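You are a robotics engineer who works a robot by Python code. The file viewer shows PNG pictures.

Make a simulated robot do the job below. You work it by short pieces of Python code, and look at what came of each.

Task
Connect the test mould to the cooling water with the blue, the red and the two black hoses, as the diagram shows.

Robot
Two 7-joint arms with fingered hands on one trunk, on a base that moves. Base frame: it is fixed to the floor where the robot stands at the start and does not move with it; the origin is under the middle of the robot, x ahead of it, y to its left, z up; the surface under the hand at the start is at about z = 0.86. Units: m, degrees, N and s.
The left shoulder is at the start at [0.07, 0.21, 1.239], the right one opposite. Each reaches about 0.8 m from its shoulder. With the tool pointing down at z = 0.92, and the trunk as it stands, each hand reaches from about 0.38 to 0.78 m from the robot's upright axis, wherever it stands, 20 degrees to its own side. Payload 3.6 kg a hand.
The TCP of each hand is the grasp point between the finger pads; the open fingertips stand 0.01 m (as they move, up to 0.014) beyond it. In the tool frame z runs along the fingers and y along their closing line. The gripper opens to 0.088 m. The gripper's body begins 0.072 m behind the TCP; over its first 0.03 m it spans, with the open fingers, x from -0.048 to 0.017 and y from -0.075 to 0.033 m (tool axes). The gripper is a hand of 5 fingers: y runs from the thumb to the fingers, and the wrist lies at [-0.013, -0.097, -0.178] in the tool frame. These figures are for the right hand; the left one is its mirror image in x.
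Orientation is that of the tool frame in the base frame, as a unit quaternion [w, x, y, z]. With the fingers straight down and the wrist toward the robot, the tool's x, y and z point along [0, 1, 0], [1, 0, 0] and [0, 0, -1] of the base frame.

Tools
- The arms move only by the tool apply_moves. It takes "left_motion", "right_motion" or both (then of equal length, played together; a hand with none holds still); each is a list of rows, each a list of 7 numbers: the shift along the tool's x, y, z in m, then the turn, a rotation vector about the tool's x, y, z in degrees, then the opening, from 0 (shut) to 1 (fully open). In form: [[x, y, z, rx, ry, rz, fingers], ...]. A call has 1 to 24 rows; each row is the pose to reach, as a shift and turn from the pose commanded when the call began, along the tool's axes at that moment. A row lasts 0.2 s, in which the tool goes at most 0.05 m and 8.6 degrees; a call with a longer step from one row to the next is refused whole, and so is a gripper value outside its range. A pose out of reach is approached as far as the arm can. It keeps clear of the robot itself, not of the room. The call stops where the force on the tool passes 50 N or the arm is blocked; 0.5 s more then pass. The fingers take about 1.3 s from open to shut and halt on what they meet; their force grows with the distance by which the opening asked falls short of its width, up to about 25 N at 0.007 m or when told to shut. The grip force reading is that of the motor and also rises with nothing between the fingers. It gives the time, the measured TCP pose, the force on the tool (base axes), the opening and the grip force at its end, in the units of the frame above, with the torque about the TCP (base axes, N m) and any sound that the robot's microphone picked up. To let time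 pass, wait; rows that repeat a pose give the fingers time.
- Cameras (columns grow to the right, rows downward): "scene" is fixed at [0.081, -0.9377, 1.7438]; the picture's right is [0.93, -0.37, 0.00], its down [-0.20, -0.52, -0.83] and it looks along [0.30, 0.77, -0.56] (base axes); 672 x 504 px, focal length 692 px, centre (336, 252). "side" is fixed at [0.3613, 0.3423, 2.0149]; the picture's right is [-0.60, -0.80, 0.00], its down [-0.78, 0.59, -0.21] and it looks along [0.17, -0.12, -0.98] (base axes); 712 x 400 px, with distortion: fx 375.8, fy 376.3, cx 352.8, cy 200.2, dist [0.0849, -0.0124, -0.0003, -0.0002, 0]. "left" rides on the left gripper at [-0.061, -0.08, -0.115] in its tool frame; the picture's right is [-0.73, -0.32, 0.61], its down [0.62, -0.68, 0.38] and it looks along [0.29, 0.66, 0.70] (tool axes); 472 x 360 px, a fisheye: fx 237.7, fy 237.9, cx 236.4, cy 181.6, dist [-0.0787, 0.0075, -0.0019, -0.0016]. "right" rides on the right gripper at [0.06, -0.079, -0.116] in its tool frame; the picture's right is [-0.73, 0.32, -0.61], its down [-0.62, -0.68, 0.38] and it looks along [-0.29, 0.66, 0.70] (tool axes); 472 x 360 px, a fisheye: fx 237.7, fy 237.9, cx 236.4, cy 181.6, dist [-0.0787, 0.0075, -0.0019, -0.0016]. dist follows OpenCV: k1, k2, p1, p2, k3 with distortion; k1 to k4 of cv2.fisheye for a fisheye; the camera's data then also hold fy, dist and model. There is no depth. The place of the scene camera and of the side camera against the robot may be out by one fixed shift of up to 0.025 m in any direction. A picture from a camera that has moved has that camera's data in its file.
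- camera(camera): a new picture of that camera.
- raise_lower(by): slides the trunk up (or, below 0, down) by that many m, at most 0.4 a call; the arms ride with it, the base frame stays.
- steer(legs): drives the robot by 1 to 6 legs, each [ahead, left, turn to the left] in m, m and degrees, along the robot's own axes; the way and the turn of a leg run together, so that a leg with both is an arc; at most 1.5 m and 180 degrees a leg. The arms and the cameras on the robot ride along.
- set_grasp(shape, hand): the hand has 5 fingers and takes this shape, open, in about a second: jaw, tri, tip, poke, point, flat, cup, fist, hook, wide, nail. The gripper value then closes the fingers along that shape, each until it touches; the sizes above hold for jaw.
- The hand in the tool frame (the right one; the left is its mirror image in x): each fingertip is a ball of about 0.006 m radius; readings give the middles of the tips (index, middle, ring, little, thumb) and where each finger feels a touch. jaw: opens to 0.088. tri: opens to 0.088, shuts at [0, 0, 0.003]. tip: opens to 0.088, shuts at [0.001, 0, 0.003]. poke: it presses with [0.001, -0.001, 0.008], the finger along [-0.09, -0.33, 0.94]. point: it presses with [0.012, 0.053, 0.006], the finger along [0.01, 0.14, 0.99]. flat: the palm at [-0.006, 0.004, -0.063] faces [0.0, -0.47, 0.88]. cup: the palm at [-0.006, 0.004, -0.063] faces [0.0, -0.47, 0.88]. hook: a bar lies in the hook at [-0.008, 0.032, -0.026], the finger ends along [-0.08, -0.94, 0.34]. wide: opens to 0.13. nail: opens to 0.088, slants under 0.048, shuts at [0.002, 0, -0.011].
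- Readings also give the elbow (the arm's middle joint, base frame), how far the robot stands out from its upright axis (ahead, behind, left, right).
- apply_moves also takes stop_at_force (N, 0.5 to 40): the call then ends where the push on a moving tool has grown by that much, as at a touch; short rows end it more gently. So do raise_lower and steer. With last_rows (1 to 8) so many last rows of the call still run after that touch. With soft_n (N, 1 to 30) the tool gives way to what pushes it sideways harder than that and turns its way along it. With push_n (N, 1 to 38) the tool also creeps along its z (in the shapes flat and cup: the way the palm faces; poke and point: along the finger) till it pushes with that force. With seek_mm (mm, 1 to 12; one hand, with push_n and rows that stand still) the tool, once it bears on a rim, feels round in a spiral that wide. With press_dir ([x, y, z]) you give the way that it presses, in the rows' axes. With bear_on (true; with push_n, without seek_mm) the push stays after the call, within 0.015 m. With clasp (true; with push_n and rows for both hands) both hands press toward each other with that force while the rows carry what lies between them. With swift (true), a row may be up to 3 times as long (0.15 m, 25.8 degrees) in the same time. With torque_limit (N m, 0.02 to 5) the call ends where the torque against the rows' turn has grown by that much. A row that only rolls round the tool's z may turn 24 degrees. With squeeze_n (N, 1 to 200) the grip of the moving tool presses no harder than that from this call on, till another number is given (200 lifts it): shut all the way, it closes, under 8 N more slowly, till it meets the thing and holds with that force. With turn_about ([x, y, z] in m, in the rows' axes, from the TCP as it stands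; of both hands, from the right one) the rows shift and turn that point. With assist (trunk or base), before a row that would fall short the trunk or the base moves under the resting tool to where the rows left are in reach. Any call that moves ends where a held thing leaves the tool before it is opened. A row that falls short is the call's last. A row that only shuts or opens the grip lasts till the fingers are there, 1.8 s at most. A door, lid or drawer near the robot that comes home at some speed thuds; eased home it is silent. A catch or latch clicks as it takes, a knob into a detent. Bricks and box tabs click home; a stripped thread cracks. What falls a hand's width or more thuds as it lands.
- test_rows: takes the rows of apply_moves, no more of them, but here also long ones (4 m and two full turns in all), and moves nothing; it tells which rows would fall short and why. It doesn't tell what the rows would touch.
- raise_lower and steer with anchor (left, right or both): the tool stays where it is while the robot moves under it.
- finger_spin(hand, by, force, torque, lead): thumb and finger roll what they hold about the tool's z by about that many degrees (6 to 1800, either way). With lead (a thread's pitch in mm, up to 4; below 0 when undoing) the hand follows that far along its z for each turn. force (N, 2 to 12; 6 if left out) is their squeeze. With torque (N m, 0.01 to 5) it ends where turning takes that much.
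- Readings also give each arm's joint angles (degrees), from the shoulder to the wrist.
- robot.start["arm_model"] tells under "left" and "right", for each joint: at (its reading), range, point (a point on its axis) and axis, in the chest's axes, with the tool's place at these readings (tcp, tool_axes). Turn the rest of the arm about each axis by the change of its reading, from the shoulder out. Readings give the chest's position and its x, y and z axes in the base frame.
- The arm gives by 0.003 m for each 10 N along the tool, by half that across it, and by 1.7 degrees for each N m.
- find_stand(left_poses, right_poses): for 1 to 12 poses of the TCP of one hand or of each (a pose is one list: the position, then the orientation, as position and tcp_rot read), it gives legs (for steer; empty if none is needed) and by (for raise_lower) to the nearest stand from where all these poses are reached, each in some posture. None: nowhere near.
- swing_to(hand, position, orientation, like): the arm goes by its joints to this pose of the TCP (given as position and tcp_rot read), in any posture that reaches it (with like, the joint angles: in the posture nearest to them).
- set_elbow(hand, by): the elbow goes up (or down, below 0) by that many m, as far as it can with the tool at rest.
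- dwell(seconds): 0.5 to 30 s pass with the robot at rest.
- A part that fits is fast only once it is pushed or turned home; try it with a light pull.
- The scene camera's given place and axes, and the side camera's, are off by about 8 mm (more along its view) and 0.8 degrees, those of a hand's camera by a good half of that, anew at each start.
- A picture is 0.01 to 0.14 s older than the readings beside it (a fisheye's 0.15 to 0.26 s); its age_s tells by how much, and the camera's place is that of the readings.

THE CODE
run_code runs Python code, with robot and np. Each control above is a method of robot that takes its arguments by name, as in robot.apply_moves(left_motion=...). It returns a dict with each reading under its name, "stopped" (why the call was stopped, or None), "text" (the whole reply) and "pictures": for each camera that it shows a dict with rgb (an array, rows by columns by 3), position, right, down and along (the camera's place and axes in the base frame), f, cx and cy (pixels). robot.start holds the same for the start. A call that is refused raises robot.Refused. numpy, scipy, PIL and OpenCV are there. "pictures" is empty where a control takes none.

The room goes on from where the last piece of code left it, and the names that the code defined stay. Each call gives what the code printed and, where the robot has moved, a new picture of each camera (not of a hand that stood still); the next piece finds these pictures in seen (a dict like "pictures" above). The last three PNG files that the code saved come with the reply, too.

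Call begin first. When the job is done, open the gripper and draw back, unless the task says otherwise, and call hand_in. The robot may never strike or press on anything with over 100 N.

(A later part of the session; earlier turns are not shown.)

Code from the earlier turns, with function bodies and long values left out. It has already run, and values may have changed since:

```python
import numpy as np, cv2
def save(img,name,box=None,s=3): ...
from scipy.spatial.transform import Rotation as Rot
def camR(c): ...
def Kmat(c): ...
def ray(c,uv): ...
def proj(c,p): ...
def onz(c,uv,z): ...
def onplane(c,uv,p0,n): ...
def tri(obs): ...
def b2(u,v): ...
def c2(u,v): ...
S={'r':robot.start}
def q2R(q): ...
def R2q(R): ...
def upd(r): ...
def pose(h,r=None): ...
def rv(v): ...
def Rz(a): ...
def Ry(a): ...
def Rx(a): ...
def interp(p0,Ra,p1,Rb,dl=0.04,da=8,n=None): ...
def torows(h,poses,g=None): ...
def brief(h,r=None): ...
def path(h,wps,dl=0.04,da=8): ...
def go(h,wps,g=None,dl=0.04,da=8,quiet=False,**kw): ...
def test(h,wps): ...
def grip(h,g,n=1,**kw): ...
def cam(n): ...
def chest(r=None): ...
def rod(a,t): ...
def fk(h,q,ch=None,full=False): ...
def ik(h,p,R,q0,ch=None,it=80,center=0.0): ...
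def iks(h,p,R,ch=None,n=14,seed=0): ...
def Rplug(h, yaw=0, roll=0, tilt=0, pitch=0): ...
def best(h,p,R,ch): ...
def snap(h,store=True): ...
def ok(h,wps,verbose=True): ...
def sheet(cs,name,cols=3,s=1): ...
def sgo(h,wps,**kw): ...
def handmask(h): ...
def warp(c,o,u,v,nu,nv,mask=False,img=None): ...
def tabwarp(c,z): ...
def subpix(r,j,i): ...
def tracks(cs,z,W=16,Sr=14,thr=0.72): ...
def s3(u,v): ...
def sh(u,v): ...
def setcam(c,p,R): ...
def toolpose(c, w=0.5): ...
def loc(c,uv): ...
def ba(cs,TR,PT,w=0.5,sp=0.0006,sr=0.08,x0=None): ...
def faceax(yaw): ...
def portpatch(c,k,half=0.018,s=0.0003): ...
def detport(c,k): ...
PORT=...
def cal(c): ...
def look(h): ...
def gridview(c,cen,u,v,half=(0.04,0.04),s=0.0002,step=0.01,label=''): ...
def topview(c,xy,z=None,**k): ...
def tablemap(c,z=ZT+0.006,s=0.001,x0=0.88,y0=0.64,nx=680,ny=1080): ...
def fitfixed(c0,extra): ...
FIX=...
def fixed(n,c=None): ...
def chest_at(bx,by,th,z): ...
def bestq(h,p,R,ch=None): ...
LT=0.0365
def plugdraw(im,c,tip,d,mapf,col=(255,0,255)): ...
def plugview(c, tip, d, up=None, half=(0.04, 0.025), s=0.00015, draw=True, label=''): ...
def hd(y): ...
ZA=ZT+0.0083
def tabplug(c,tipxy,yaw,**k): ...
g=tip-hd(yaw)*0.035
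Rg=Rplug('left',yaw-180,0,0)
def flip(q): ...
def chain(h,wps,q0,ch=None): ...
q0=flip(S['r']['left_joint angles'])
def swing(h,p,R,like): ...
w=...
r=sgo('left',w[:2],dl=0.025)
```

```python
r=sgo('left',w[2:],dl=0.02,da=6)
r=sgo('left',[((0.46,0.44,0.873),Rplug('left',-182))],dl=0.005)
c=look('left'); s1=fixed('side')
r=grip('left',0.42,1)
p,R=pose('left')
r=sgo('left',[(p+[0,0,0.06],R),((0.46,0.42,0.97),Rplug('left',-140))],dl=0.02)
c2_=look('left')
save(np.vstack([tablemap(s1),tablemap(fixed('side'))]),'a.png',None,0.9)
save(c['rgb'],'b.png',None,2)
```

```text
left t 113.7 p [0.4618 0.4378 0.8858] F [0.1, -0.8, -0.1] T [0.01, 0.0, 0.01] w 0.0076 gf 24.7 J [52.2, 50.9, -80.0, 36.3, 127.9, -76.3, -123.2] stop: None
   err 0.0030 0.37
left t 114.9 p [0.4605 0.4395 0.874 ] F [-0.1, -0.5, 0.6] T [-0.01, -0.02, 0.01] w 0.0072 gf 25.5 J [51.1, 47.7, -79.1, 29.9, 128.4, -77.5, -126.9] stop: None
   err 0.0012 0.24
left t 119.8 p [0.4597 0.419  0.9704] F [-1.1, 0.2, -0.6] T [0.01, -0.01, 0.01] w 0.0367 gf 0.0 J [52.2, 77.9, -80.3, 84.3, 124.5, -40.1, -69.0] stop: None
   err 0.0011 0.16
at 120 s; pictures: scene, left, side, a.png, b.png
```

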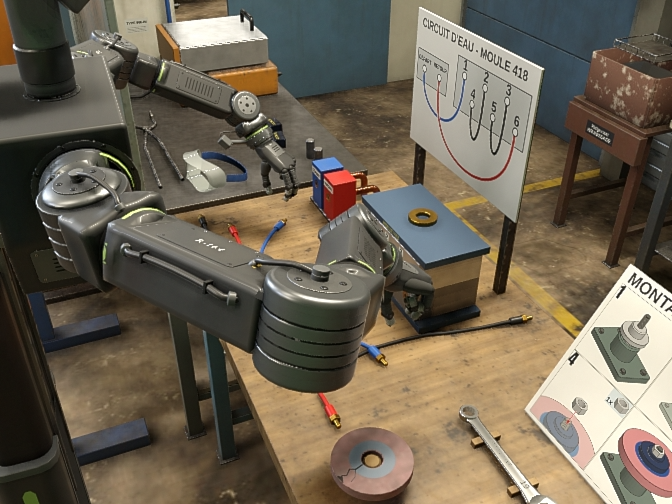

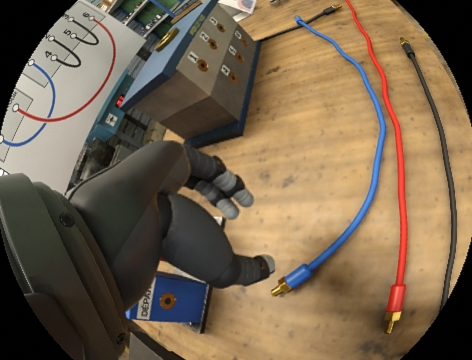

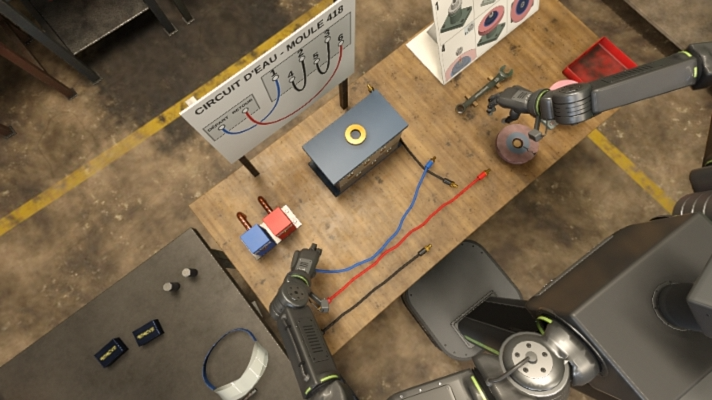

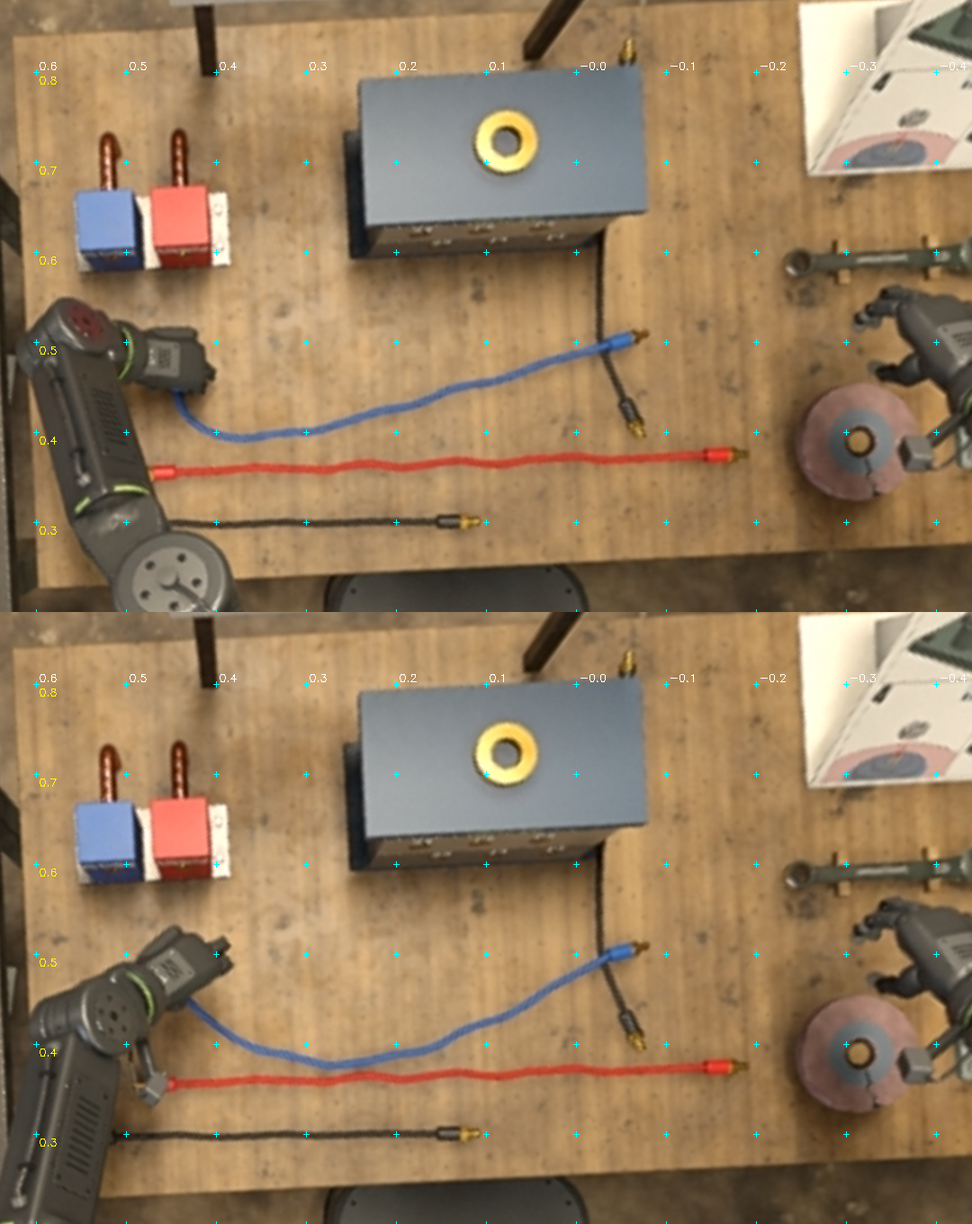

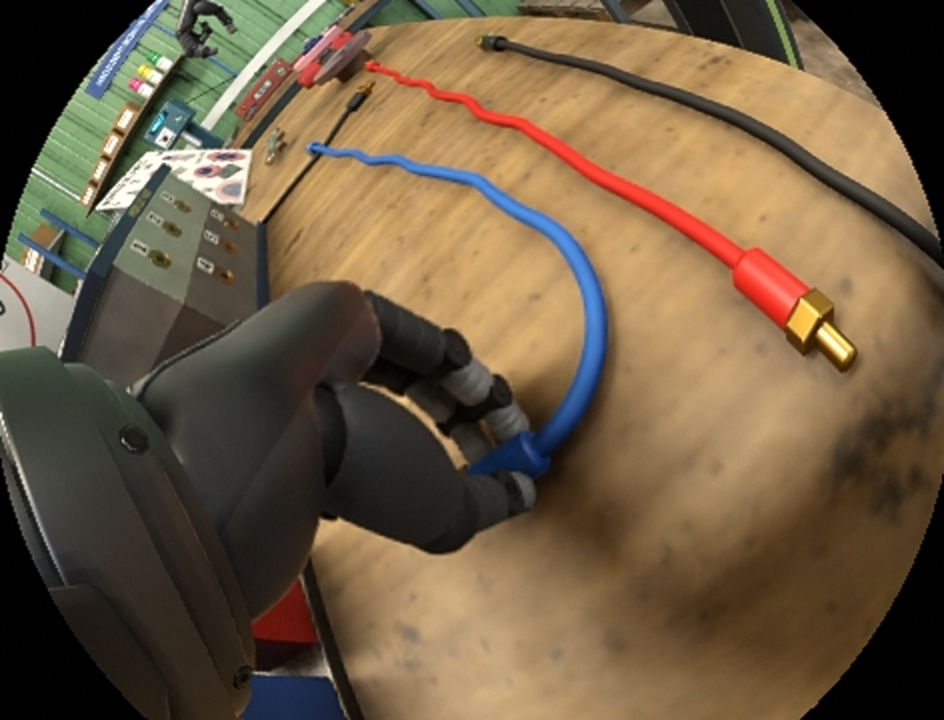

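```python
def plugfrom(c,uv_tip,uv_rear):
    a=onz(c,uv_tip,ZA); b=onz(c,uv_rear,ZA); d=a-b
    return a,np.degrees(np.arctan2(d[1],d[0]))
def edgescore(cs,tip,d):
    tot=0
    for c in cs:
        if 'lab' not in c: c['lab']=cv2.GaussianBlur(cv2.cvtColor(c['rgb'],cv2.COLOR_RGB2LAB).astype(np.float32),(0,0),0.6)
        A=[];B=[];Wt=[];e=0.0008
        n=np.cross(d,tip-d*0.02-c['position']); n/=np.linalg.norm(n); m=np.cross(d,n)
        if m@(c['position']-tip)<0: m=-m
        for ss,r,w_ in ((np.linspace(0.003,0.011,8),0.0043,1.5),(np.linspace(0.016,0.022,4),0.0085,0.5),(np.linspace(0.025,0.046,14),0.008,1)):
            for s in ss:
                for sg in (1,-1): A.append(tip-d*s+n*sg*(r+e)); B.append(tip-d*s+n*sg*(r-e)); Wt.append(w_)
        for t in np.linspace(0.5,np.pi-0.5,8):
            q=tip-d*0.0228+0.0083*(n*np.cos(t)+m*np.sin(t)); A.append(q+d*e); B.append(q-d*e); Wt.append(1.5)
        ua,ub=proj(c,np.array(A)).astype(np.float32),proj(c,np.array(B)).astype(np.float32)
        from scipy.ndimage import map_coordinates as mc
        fa=np.array([mc(c['lab'][...,k],[ua[:,1],ua[:,0]],order=1) for k in range(3)]); fb=np.array([mc(c['lab'][...,k],[ub[:,1],ub[:,0]],order=1) for k in range(3)])
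        tot+=(np.sqrt(np.linalg.norm((fa-fb)*np.array([0.6,1,1])[:,None],axis=0))*np.array(Wt)).sum()
    return tot
from scipy.optimize import minimize
def fittab(cs,tip,yaw):
    mid=np.array([tip[0],tip[1],ZA])-hd(yaw)*0.024
    def mk(x): y=yaw+x[2]*2; return mid+[x[0]*1e-3,x[1]*1e-3,0]+hd(y)*0.024,y
    f=lambda x:-edgescore(cs,mk(x)[0],hd(mk(x)[1]))
    rs=np.random.RandomState(0); st=sorted([np.zeros(3)]+[rs.randn(3)*1.5 for _ in range(150)],key=f)[:4]
    b=min([minimize(f,x,method='Nelder-Mead',options=dict(initial_simplex=x+np.r_[np.zeros((1,3)),np.eye(3)*0.6],xatol=0.03,fatol=0.05)) for x in st],key=lambda s:s.fun)
    t,y=mk(b.x); print('plug',t,round(y,1),'score',round(-b.fun)); return t,y
tip,yaw=plugfrom(c2_,(271,293),(308,269)); print(tip,yaw)
tip,yaw=fittab([c2_],tip,yaw)
save(tabplug(c2_,tip,yaw),'a.png',None,1.3)
g=tip-hd(yaw)*LT; g[2]=0.8712
for z in (1.28,1.33,1.39):
    ch=chest_at(0.004,0,0,z); print('z',z)
    for mg,q,el in iks('left',g,Rplug('left',yaw,0,6),ch,n=16)[:4]:
        print(' >',round(mg),q.round(),el.round(2))
        chain('left',[(g,Rplug('left',yaw,0,6)),(PORT['D']-[0.06,0,0],Rplug('left',2.6,25,6)),(PORT['D']-[0.02,0,0],Rplug('left',2.6,25,6))],q,ch)
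```

```text
[0.4886 0.4681 0.8688] 41.59797834327728
plug [0.4878 0.4684 0.8688] 42.9 score 327
z 1.28
 > 10 [ 83. -13. 126.  74.  36.  45. -73.] [0.37 0.16 1.23]
0 [0.4611 0.4435 0.8712] 10 [ 83. -13. 127.  74.  36.  45. -72.] [0.37 0.16 1.23]
1 [0.5193 0.5067 0.9307] 13 [  93.    7.  127.   69.   70.   44. -153.] [0.37 0.27 1.28]
2 [0.5593 0.5067 0.9307] 26 [  87.    8.  121.   54.   70.   51. -142.] [0.37 0.28 1.25]
 > 7 [  78.  -16.  117.   74. -132.  -49.  102.] [0.36 0.15 1.2 ]
0 [0.4611 0.4435 0.8712] 7 [  78.  -16.  118.   74. -134.  -48.  102.] [0.36 0.15 1.21]
1 [0.5193 0.5067 0.9307] 11 [  90.    5.  122.   69. -103.  -48.   26.] [0.37 0.26 1.27]
2 [0.5593 0.5067 0.9307] 28 [  85.    7.  117.   54. -105.  -53.   37.] [0.37 0.27 1.24]
 > 3 [  88.   45. -136.   74.  -94.   78.  -12.] [0.3  0.41 1.25]
0 [0.4611 0.4435 0.8712] 3 [  88.   45. -136.   74.  -94.   78.  -12.] [0.3  0.41 1.25]
1 [0.5193 0.5067 0.9307] 7 [  86.   65. -114.   69.  -95.   60.  -75.] [0.23 0.47 1.26]
2 [0.5593 0.5067 0.9307] 20 [  83.   56. -113.   54.  -90.   61.  -82.] [0.26 0.45 1.25]
 > 3 [  87.   45. -135.   74.   85.  -78.  168.] [0.3  0.41 1.25]
0 [0.4611 0.4435 0.8712] 3 [  87.   45. -135.   74.   85.  -78.  168.] [0.3  0.41 1.25]
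1 [0.5193 0.5067 0.9307] 6 [  86.   65. -114.   69.   85.  -60.  105.] [0.23 0.47 1.26]
2 [0.5593 0.5067 0.9307] 20 [  83.   56. -112.   54.   90.  -61.   98.] [0.26 0.45 1.25]
z 1.33
 > 11 [ 73. -12. 121.  64.  43.  47. -70.] [0.36 0.17 1.23]
0 [0.4611 0.4435 0.8712] 12 [ 74. -11. 123.  64.  40.  47. -69.] [0.36 0.17 1.23]
1 [0.5193 0.5067 0.9307] 15 [  84.    7.  124.   62.   78.   45. -152.] [0.37 0.27 1.28]
2 [0.5593 0.5067 0.9307] 30 [  78.   10.  117.   46.   77.   51. -138.] [0.36 0.29 1.26]
 > 9 [  68.  -14.  111.   64. -126.  -52.  105.] [0.35 0.16 1.21]
0 [0.4611 0.4435 0.8712] 10 [  69.  -13.  114.   64. -129.  -50.  106.] [0.35 0.16 1.21]
1 [0.5193 0.5067 0.9307] 13 [ 82.   6. 120.  62. -97. -47.  28.] [0.37 0.27 1.27]
2 [0.5593 0.5067 0.9307] 28 [  77.   10.  114.   46. -100.  -53.   41.] [0.36 0.29 1.25]
 > 9 [ 47. -14.  72.  64.  91.  72. -82.] [0.3  0.16 1.13]
0 [0.4611 0.4435 0.8712] 8 [ 66. -15. 108.  64.  58.  53. -76.] [0.35 0.16 1.2 ]
1 [0.5193 0.5067 0.9307] 12 [  83.    7.  123.   62.   80.   45. -152.] [0.37 0.27 1.28]
2 [0.5593 0.5067 0.9307] 29 [  78.   10.  117.   46.   77.   52. -139.] [0.36 0.29 1.25]
 > 6 [  78.   41. -131.   64.  -95.   75.  -13.] [0.31 0.39 1.26]
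0 [0.4611 0.4435 0.8712] 6 [  78.   41. -131.   64.  -95.   75.  -13.] [0.31 0.39 1.26]
1 [0.5193 0.5067 0.9307] 11 [  76.   61. -110.   62.  -95.   55.  -76.] [0.24 0.46 1.28]
2 [0.5593 0.5067 0.9307] 25 [  74.   51. -108.   46.  -89.   56.  -85.] [0.28 0.43 1.26]
z 1.39
 > 17 [ 62.  -6. 116.  47.  45.  52. -62.] [0.34 0.2  1.23]
0 [0.4611 0.4435 0.8712] 17 [ 61.  -6. 115.  47.  46.  52. -63.] [0.34 0.2  1.23]
1 [0.5193 0.5067 0.9307] 18 [  72.    9.  120.   50.   85.   45. -146.] [0.35 0.28 1.28]
2 [0.5593 0.5067 0.9307] 21 [  65.   18.  111.   23.   81.   52. -125.] [0.32 0.33 1.26]
 > 15 [  56.   -8.  101.   47. -118.  -57.  113.] [0.32 0.19 1.21]
0 [0.4611 0.4435 0.8712] 15 [  58.   -8.  105.   47. -122.  -55.  114.] [0.33 0.2  1.22]
1 [0.5193 0.5067 0.9307] 16 [ 70.   9. 117.  50. -92. -47.  34.] [0.35 0.28 1.28]
2 [0.5593 0.5067 0.9307] 21 [ 64.  17. 108.  23. -96. -52.  55.] [0.32 0.33 1.26]
 > 13 [ 45.  -8.  74.  47.  89.  68. -70.] [0.29 0.2  1.18]
0 [0.4611 0.4435 0.8712] 15 [ 55.  -8. 100.  47.  63.  57. -67.] [0.32 0.19 1.21]
1 [0.5193 0.5067 0.9307] 16 [  71.    9.  118.   50.   87.   46. -146.] [0.35 0.28 1.28]
2 [0.5593 0.5067 0.9307] 21 [  65.   18.  109.   23.   83.   52. -125.] [0.32 0.33 1.26]
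 > 10 [  65.   34. -124.   47.  -97.   71.  -19.] [0.31 0.36 1.26]
0 [0.4611 0.4435 0.8712] 10 [  65.   34. -125.   47.  -96.   71.  -19.] [0.31 0.36 1.26]
1 [0.5193 0.5067 0.9307] 16 [  65.   53. -105.   50.  -93.   49.  -80.] [0.25 0.44 1.3 ]
2 [0.5593 0.5067 0.9307] 21 [  63.   39. -100.   23.  -85.   53.  -96.] [0.3  0.38 1.27]
at 120 s; pictures: a.png
```

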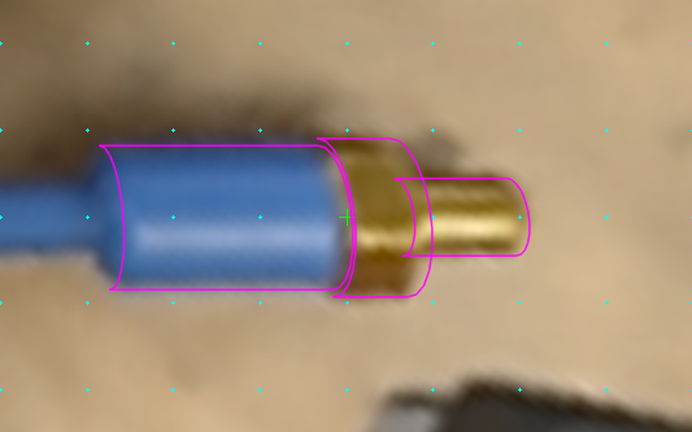

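```python
tip=tip-hd(yaw)*0.0012; g=tip-hd(yaw)*LT; g[2]=0.8712; Rg=Rplug('left',yaw,0,6)
r=upd(robot.raise_lower(by=0.05)); print(r['chest position'],r['trunk travel left (down, up)'])
sgo('left',[((0.44,0.42,1.08),Rplug('left',-120))])
qA=[65,34,-124,47,-97,71,-19]
o=chain('left',[(g,Rg),(g+[0,0,0.06],Rg),((0.45,0.44,1.05),Rplug('left',0,28,6))],qA)
swing('left',(0.45,0.44,1.05),Rplug('left',0,28,6),o[-1][1])
print(ok('left',[(g+[0,0,0.06],Rplug('left',yaw,10,6)),(g+[0,0,0.03],Rg),(g,Rg),(g+[0,0,0.03],Rg),(PORT['D']-[0.06,0,0],Rplug('left',2.6,25,6)),(PORT['D']-[0.02,0,0],Rplug('left',2.6,25,6))]))
```

```text
[0.0024, 0.0011, 1.3914] [-0.926, 0.014]
left t 122.8 p [0.4412 0.4213 1.0814] F [0.5, 0.0, 0.0] T [0.0, 0.02, 0.03] w 0.0367 gf 0.0 J [59.9, 90.3, -84.4, 103.5, 101.9, -31.2, -27.8] stop: None
   err 0.0023 0.28
0 [0.4602 0.4427 0.8712] 10 [  65.   34. -125.   47.  -96.   71.  -19.] [0.31 0.36 1.26]
1 [0.4602 0.4427 0.9312] 6 [  77.   41. -131.   64.  -95.   75.  -13.] [0.31 0.39 1.32]
2 [0.45 0.44 1.05] 9 [  89.   77. -115.   97. -105.   64.  -61.] [0.16 0.5  1.38]
left t 126.6 p [0.4494 0.4405 1.0503] F [0.2, -0.2, 0.2] T [0.03, 0.01, 0.0] w 0.0367 gf 0.0 J [85.7, 78.1, -110.5, 97.9, -105.8, 64.8, -61.3] stop: None
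True
at 127 s; pictures: scene, right, left, side
```

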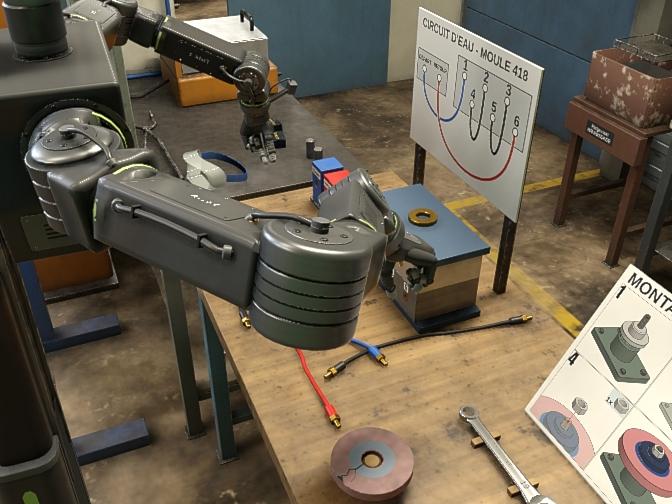

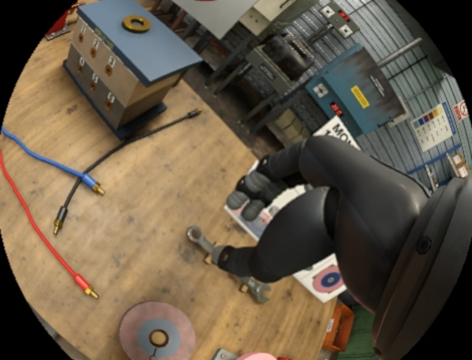

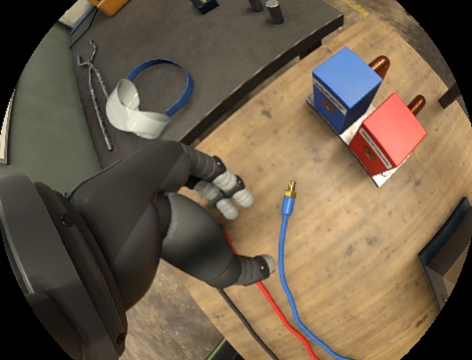

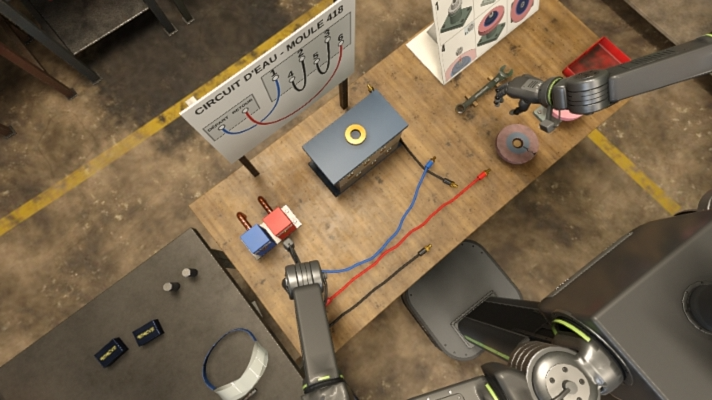

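```python
def settle(h,p,R,n=2,tol=0.001):
    for i in range(n):
        e=np.linalg.norm(pose(h)[0]-p)
        if e<tol: break
        go(h,[(p,R)],quiet=True)
sgo('left',[(g+[0,0,0.06],Rplug('left',yaw,10,6)),(g+[0,0,0.03],Rg)],g=0.38)
c=look('left')
tip,yaw=fittab([c,c2_],tip,yaw)
sheet([tabplug(c,tip,yaw),tabplug(c2_,tip,yaw)],'a.png',2,1.3)
```

```text
left t 128.8 p [0.4611 0.4406 0.9031] F [-0.8, -0.8, -0.9] T [0.03, -0.01, 0.0] w 0.0336 gf 0.0 J [68.3, 40.1, -119.8, 58.3, -102.2, 76.8, -14.8] stop: None
   err 0.0030 0.24
plug [0.4859 0.4702 0.8688] 48.1 score 652
at 129 s; pictures: scene, left, side, a.png
```

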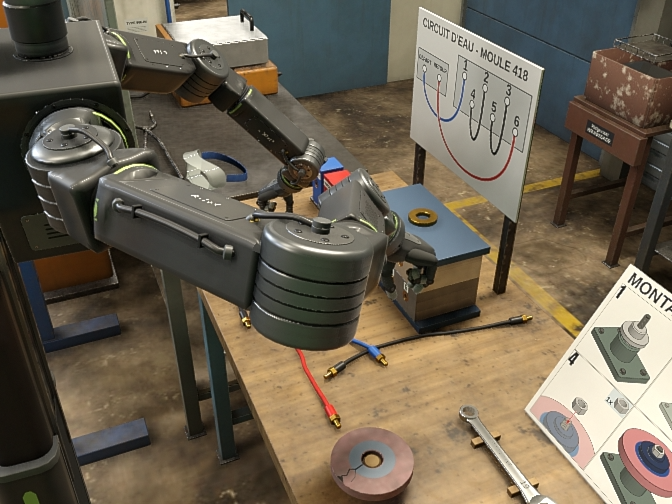

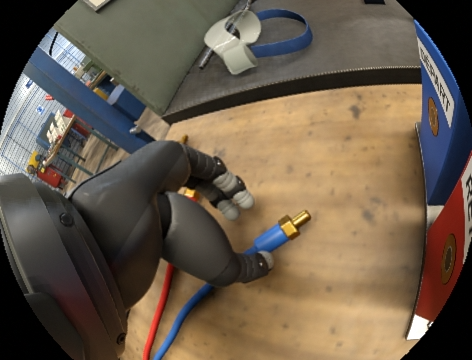

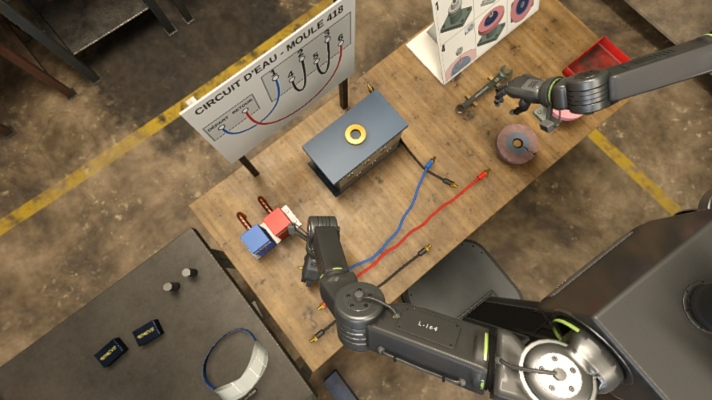

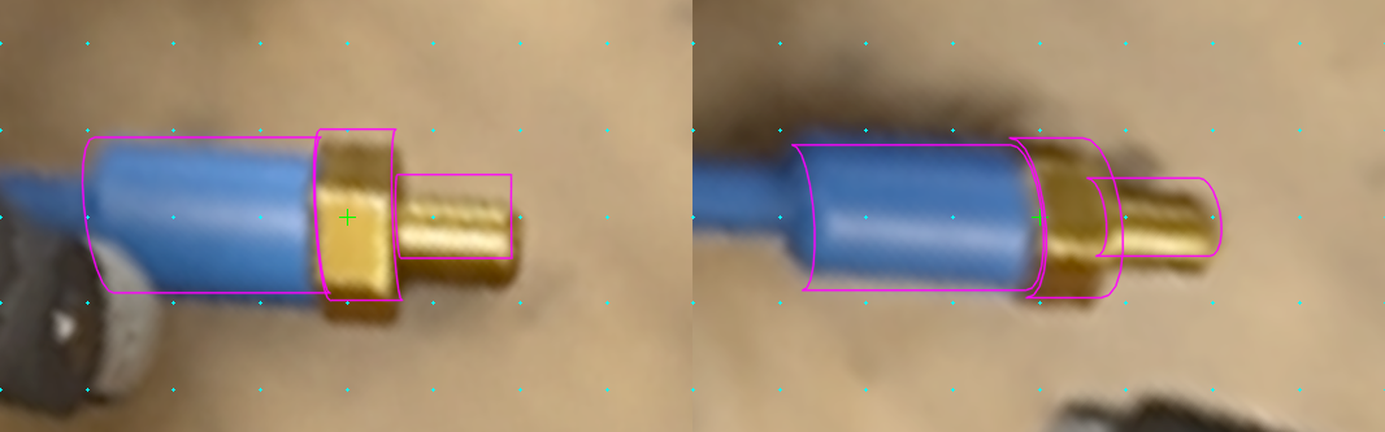

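```python
from scipy.ndimage import map_coordinates as mc
def edgescore(cs,tip,d,smax=0.044):
    tot=0
    for c in cs:
        if 'lab' not in c: c['lab']=cv2.GaussianBlur(cv2.cvtColor(c['rgb'],cv2.COLOR_RGB2LAB).astype(np.float32),(0,0),0.6)
        e=0.0009
        n=np.cross(d,tip-d*0.02-c['position']); n/=np.linalg.norm(n); m=np.cross(d,n)
        if m@(c['position']-tip)<0: m=-m
        A=[];B=[];gid=[];k=0
        for ss,r in ((np.linspace(0.003,0.011,8),0.0044),(np.linspace(0.025,0.034,7),0.008),(np.linspace(0.035,smax,7),0.008)):
            for sg in (1,-1):
                for s in ss: A.append(tip-d*s+n*sg*(r+e)); B.append(tip-d*s+n*sg*(r-e)); gid.append(k)
                k+=1
        for t in np.linspace(0.5,np.pi-0.5,8):
            q=tip-d*0.0232+0.0083*(n*np.cos(t)+m*np.sin(t)); A.append(q+d*e); B.append(q-d*e); gid.append(k)
        ua,ub=proj(c,np.array(A)),proj(c,np.array(B)); gid=np.array(gid)
        D=np.array([mc(c['lab'][...,k],[ua[:,1],ua[:,0]],order=1)-mc(c['lab'][...,k],[ub[:,1],ub[:,0]],order=1) for k in range(3)])
        D=np.array([np.bincount(gid,D[k])/np.bincount(gid) for k in range(3)])
        s=np.linalg.norm(D*np.array([0.5,1,1])[:,None],axis=0)
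        s[:2]=np.maximum(0,0.5*D[0,:2]+0.5*np.maximum(0,-D[2,:2]))
        tot+=(s**0.8).sum()
    return tot*10
t1,y1=fittab([c],(0.487,0.4675),43)
t2,y2=fittab([c2_],(0.487,0.4675),43)
sheet([tabplug(c,t1,y1),tabplug(c2_,t2,y2)],'a.png',2,1.3)
```

```text
plug [0.4889 0.4684 0.8688] 44.3 score 1023
plug [0.4877 0.4687 0.8688] 43.3 score 928
at 129 s; pictures: a.png
```

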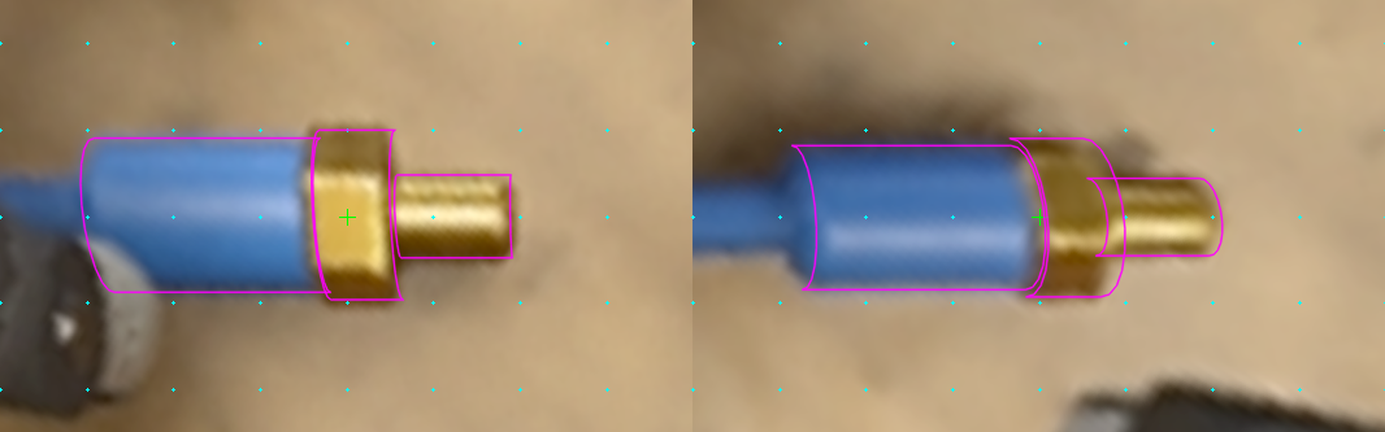

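```python
LT=0.0355
def pick(h,tip,yaw,tilt=6,lift=0.02,roll=0,zg=0.8713):
    g=np.array(tip,float)-hd(yaw)*LT; g[2]=zg; Rg=Rplug(h,yaw,roll,tilt)
    sgo(h,[(g+[0,0,0.014],Rg)],quiet=True); settle(h,g+[0,0,0.014],Rg,1)
    r=go(h,[(g,Rg)],dl=0.004,stop_at_force=3.0,quiet=True)
    if r['stopped']:
        print('touch at',pose(h)[0],r.get(h+'_touch'))
        if pose(h)[0][2]>zg+0.003: raise RuntimeError('early touch')
        g[2]=pose(h)[0][2]+0.0008; go(h,[(g,Rg)],quiet=True)
    else: settle(h,g,Rg,1)
    r=grip(h,0.0,2); brief(h); print(r.get(h+'_touch'))
    if lift:
        p,R=pose(h); r=go(h,[(p+[0,0,lift],R)],dl=0.008); print(r.get(h+'_touch'))
    return r
r=pick('left',(0.4885,0.4682,ZA),44)
c=look('left'); save(c['rgb'],'a.png',(150,130,380,320),5)
```

```text
left t 134.9 p [0.4641 0.4436 0.8699] F [-1.4, 0.9, 0.9] T [0.03, -0.03, 0.01] w 0.0095 gf 24.9 J [62.7, 35.0, -118.4, 46.7, -100.5, 73.2, -19.0] stop: None
[[-0.0072, 0.0077, 0.0028], [0.009, 0.0058, 0.002], None, None, [0.0001, -0.0089, 0.0016]]
left t 135.9 p [0.4639 0.4432 0.8917] F [-0.1, 1.0, -1.3] T [-0.01, -0.01, 0.02] w 0.0094 gf 25.4 J [66.1, 38.4, -118.9, 53.7, -101.6, 75.4, -16.5] stop: None
   err 0.0019 0.00
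[[-0.0069, 0.0072, 0.0046], [0.009, 0.0069, 0.0018], None, None, [0.0007, -0.0087, 0.0034]]
at 136 s; pictures: scene, left, side, a.png
```

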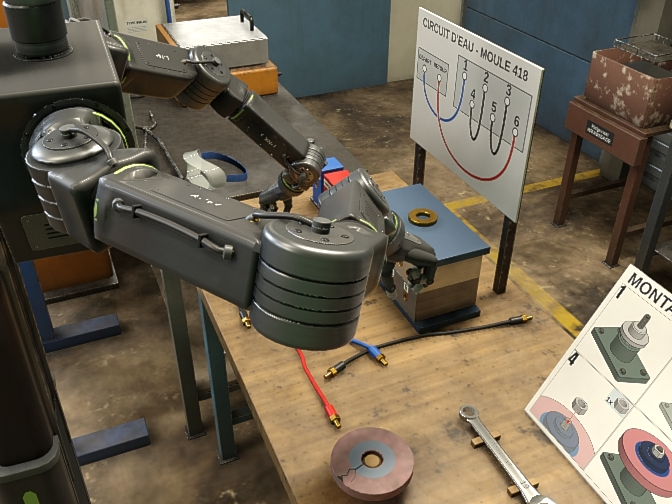

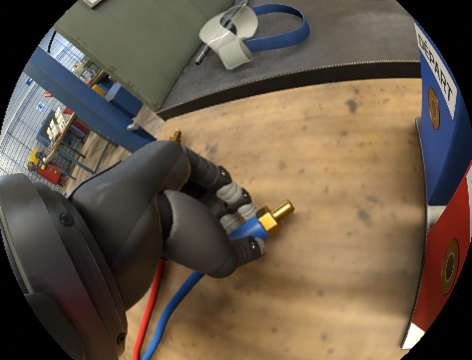

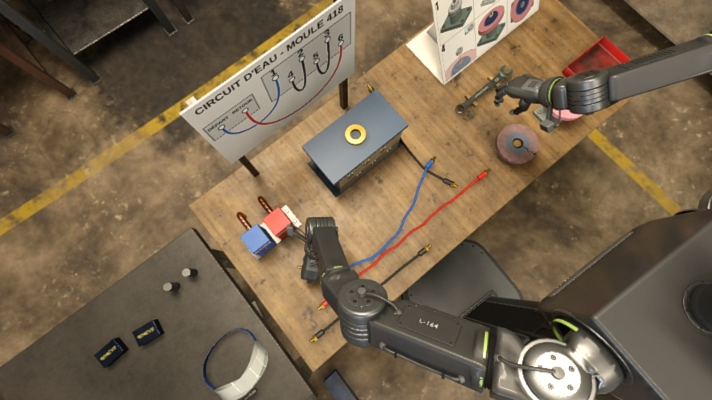

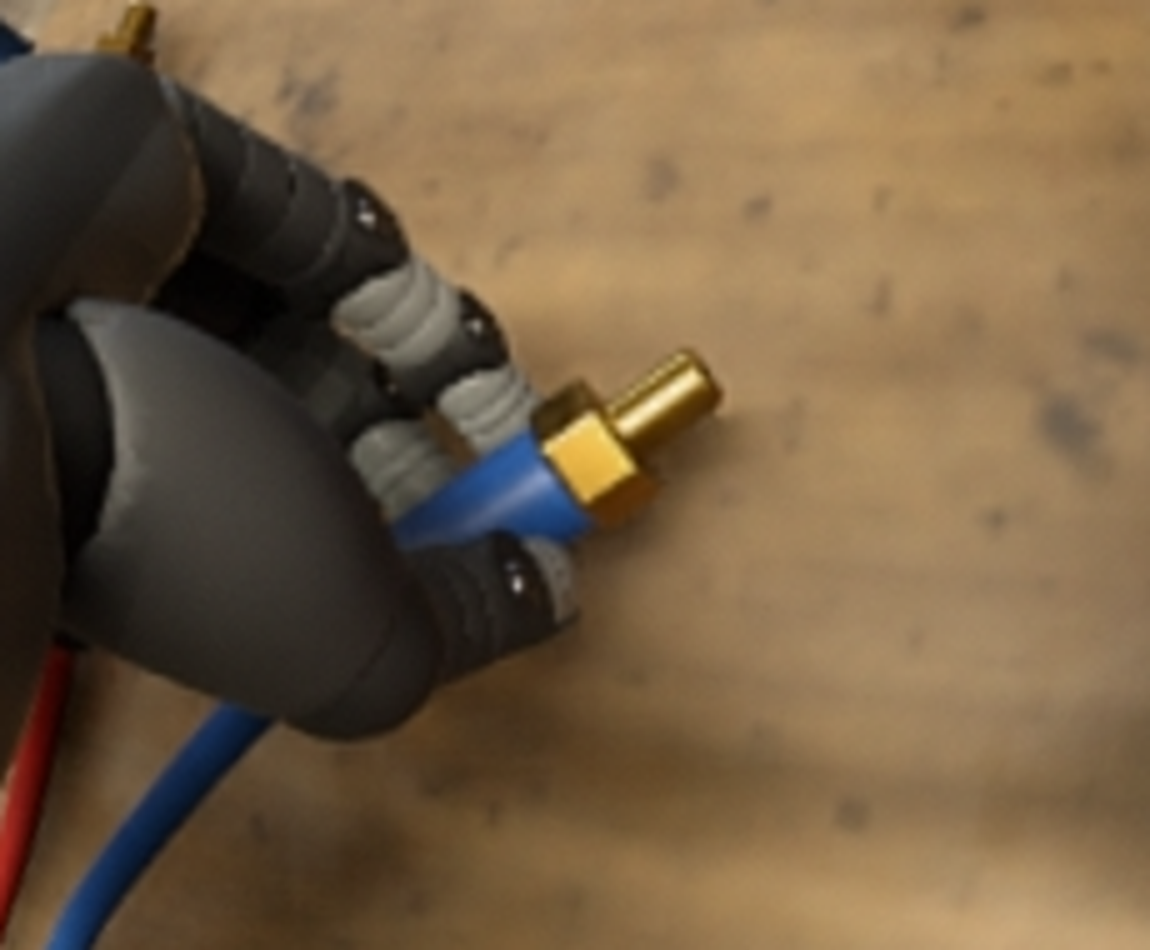

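```python
AX=hd(2.6)
def nomhold(h,tilt=6):
    s=1 if h=='right' else -1; d=np.array([s*np.cos(np.radians(tilt)),0,np.sin(np.radians(tilt))])
    return np.array([0,0,0.002])+d*LT,d
HOLD=nomhold('left'); print(HOLD, Rplug('left',0,30,6)@HOLD[1])
def inspose(h,k,gap,roll,hold=None,off=(0,0)):
    t,d=hold or HOLD; R=Rplug(h,2.6,roll,6); w=R@d
    ax=np.cross(w,AX); R=Rot.from_rotvec(ax/max(np.linalg.norm(ax),1e-9)*np.arccos(np.clip(w@AX,-1,1))).as_matrix()@R
    return PORT[k]-AX*gap+hd(92.6)*off[0]+np.array([0,0,off[1]])-R@t,R
p,R=inspose('left','D',0.03,28)
sgo('left',[((0.47,0.48,0.925),Rplug('left',20,18,6)),(p,R)],dl=0.015,da=5)
r=upd(robot.raise_lower(by=-0.08,anchor='left')); brief('left'); brief('right'); print(r['chest position'],r.get('left_touch'))
for pp in [(0.45,0.15,0.96),(0.45,0.22,0.96),(0.42,0.25,0.96),(0.45,0.28,0.96)]:
    print(pp,[(y,round(best('right',pp,Rplug('right',y,0,0),chest())[0])) for y in (110,130,150,170)])
```

```text
(array([-0.0353,  0.    ,  0.0057]), array([-0.9945,  0.    ,  0.1045])) [1. 0. 0.]
left t 139.2 p [0.514  0.5066 0.9314] F [-0.5, -0.8, -0.3] T [-0.04, -0.01, 0.0] w 0.0089 gf 24.9 J [67.0, 54.8, -109.2, 51.0, -87.0, 47.3, -82.7] stop: None
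   err 0.0022 0.16
left t 141.2 p [0.5136 0.5065 0.9317] F [0.3, -1.0, -0.3] T [0.03, 0.03, 0.06] w 0.0085 gf 24.7 J [79.9, 64.1, -111.6, 66.3, -92.6, 56.1, -77.1] stop: None
right t 141.2 p [ 0.4715 -0.1963  1.0542] F [-0.5, -0.1, -0.1] T [0.0, 0.0, -0.01] w 0.0237 gf 0.0 J [95.5, 62.5, -113.3, 127.9, -136.4, 56.9, -108.1] stop: None
[0.0046, 0.0021, 1.3128] [[-0.0075, 0.0062, 0.0042], [0.0073, 0.008, 0.0028], None, None, [0.0023, -0.0094, 0.0019]]
(0.45, 0.15, 0.96) [(110, 17), (130, 26), (150, 28), (170, 10)]
(0.45, 0.22, 0.96) [(110, 8), (130, 14), (150, 16), (170, 9)]
(0.42, 0.25, 0.96) [(110, 3), (130, 9), (150, 12), (170, 7)]
(0.45, 0.28, 0.96) [(110, -99), (130, 2), (150, 4), (170, 3)]
at 141 s; pictures: scene, right, left, side
```

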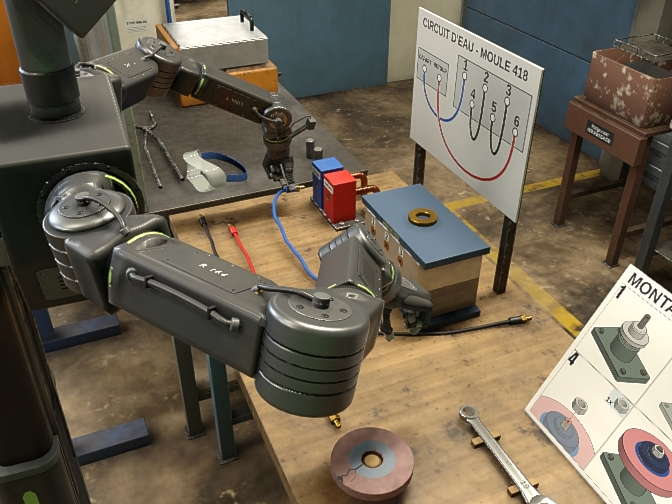

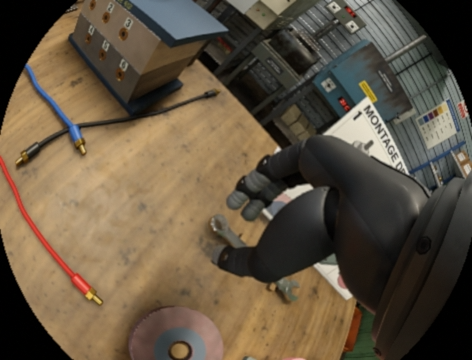

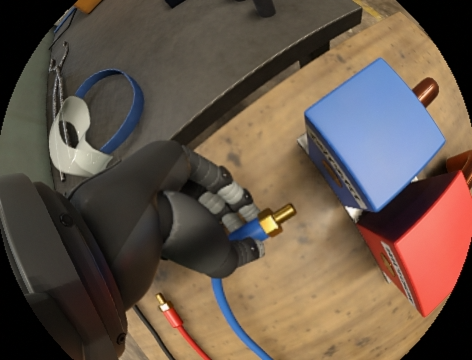

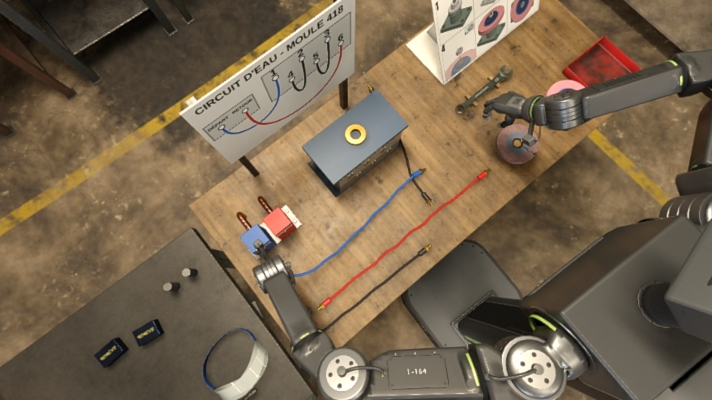

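```python
def fixedavg(n,k=3):
    ims=[cam(n)['rgb'].astype(np.float32) for _ in range(k)]
    d=dict(FIX[n]); d['rgb']=np.mean(ims,0).round().astype(np.uint8); return d
def fithold(h,cs,hold=None,prior=True,smax=0.038,w=None):
    t0,d0=hold or HOLD; tp,tR=cs[0]['tp'],cs[0]['tR']; w=w or [1]*len(cs)
    e1=np.cross([0,0,1],d0); e1/=np.linalg.norm(e1); e2=np.cross(d0,e1); g0=t0-d0*LT
    def mk(x):
        d=d0+np.radians(2)*(x[3]*e1+x[4]*e2); d/=np.linalg.norm(d)
        return g0+1e-3*(x[0]*d0+x[1]*e1+x[2]*e2)+d*LT,d
    def f(x):
        t,d=mk(x); gp=t-d*LT
        return -sum(wi*edgescore([c],tp+tR@t,tR@d,smax) for wi,c in zip(w,cs))+(5*((gp[1]+0.0005)/0.001)**2+2*((gp[2]-0.002)/0.0015)**2 if prior else 0)
    rs=np.random.RandomState(0); st=sorted([np.zeros(5)]+[rs.randn(5)*[1.5,1,1,2,2] for _ in range(300)],key=f)[:4]
    b=min([minimize(f,x,method='Nelder-Mead',options=dict(initial_simplex=x+np.r_[np.zeros((1,5)),np.eye(5)*0.7],xatol=0.03,fatol=0.05,maxfev=500)) for x in st],key=lambda s:s.fun)
    t,d=mk(b.x); W=tR@d
    print('hold tip',t,'dir',d,'| world tip',tp+tR@t,'yaw %.1f pitch %.1f'%(np.degrees(np.arctan2(W[1],W[0])),np.degrees(np.arcsin(W[2]))),'score',round(-b.fun))
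    return t,d
def showhold(cs,hold,name='a.png'):
    tp,tR=cs[0]['tp'],cs[0]['tR']; t,d=tp+tR@hold[0],tR@hold[1]
    ims=[]
    for dr in (True,False):
        for c in cs:
            up=np.cross(c['position']-t,d)
            if abs(up[2])>0.5*np.linalg.norm(up): up*=np.sign(up[2])
            ims.append(plugview(c,t,d,up,draw=dr,half=(0.04,0.022),s=0.00017))
    sheet(ims,name,len(cs),1.3 if len(cs)<3 else 1.0)
c=look('left'); sc=fixedavg('scene')
H1=fithold('left',[c]); H2=fithold('left',[c,sc])
showhold([c,sc],H2)
save(sc['rgb'],'b.png',(250,140,370,230),9)
```

```text
hold tip [-0.032  -0.0011  0.0109] dir [-0.9753  0.0144  0.2203] | world tip [0.5468 0.5036 0.9259] yaw 0.4 pitch -6.2 score 1113
hold tip [-0.0321 -0.0013  0.0107] dir [-0.9822 -0.004   0.1879] | world tip [0.5469 0.5036 0.9262] yaw 0.3 pitch -4.0 score 1538
at 142 s; pictures: scene, side, a.png, b.png
```

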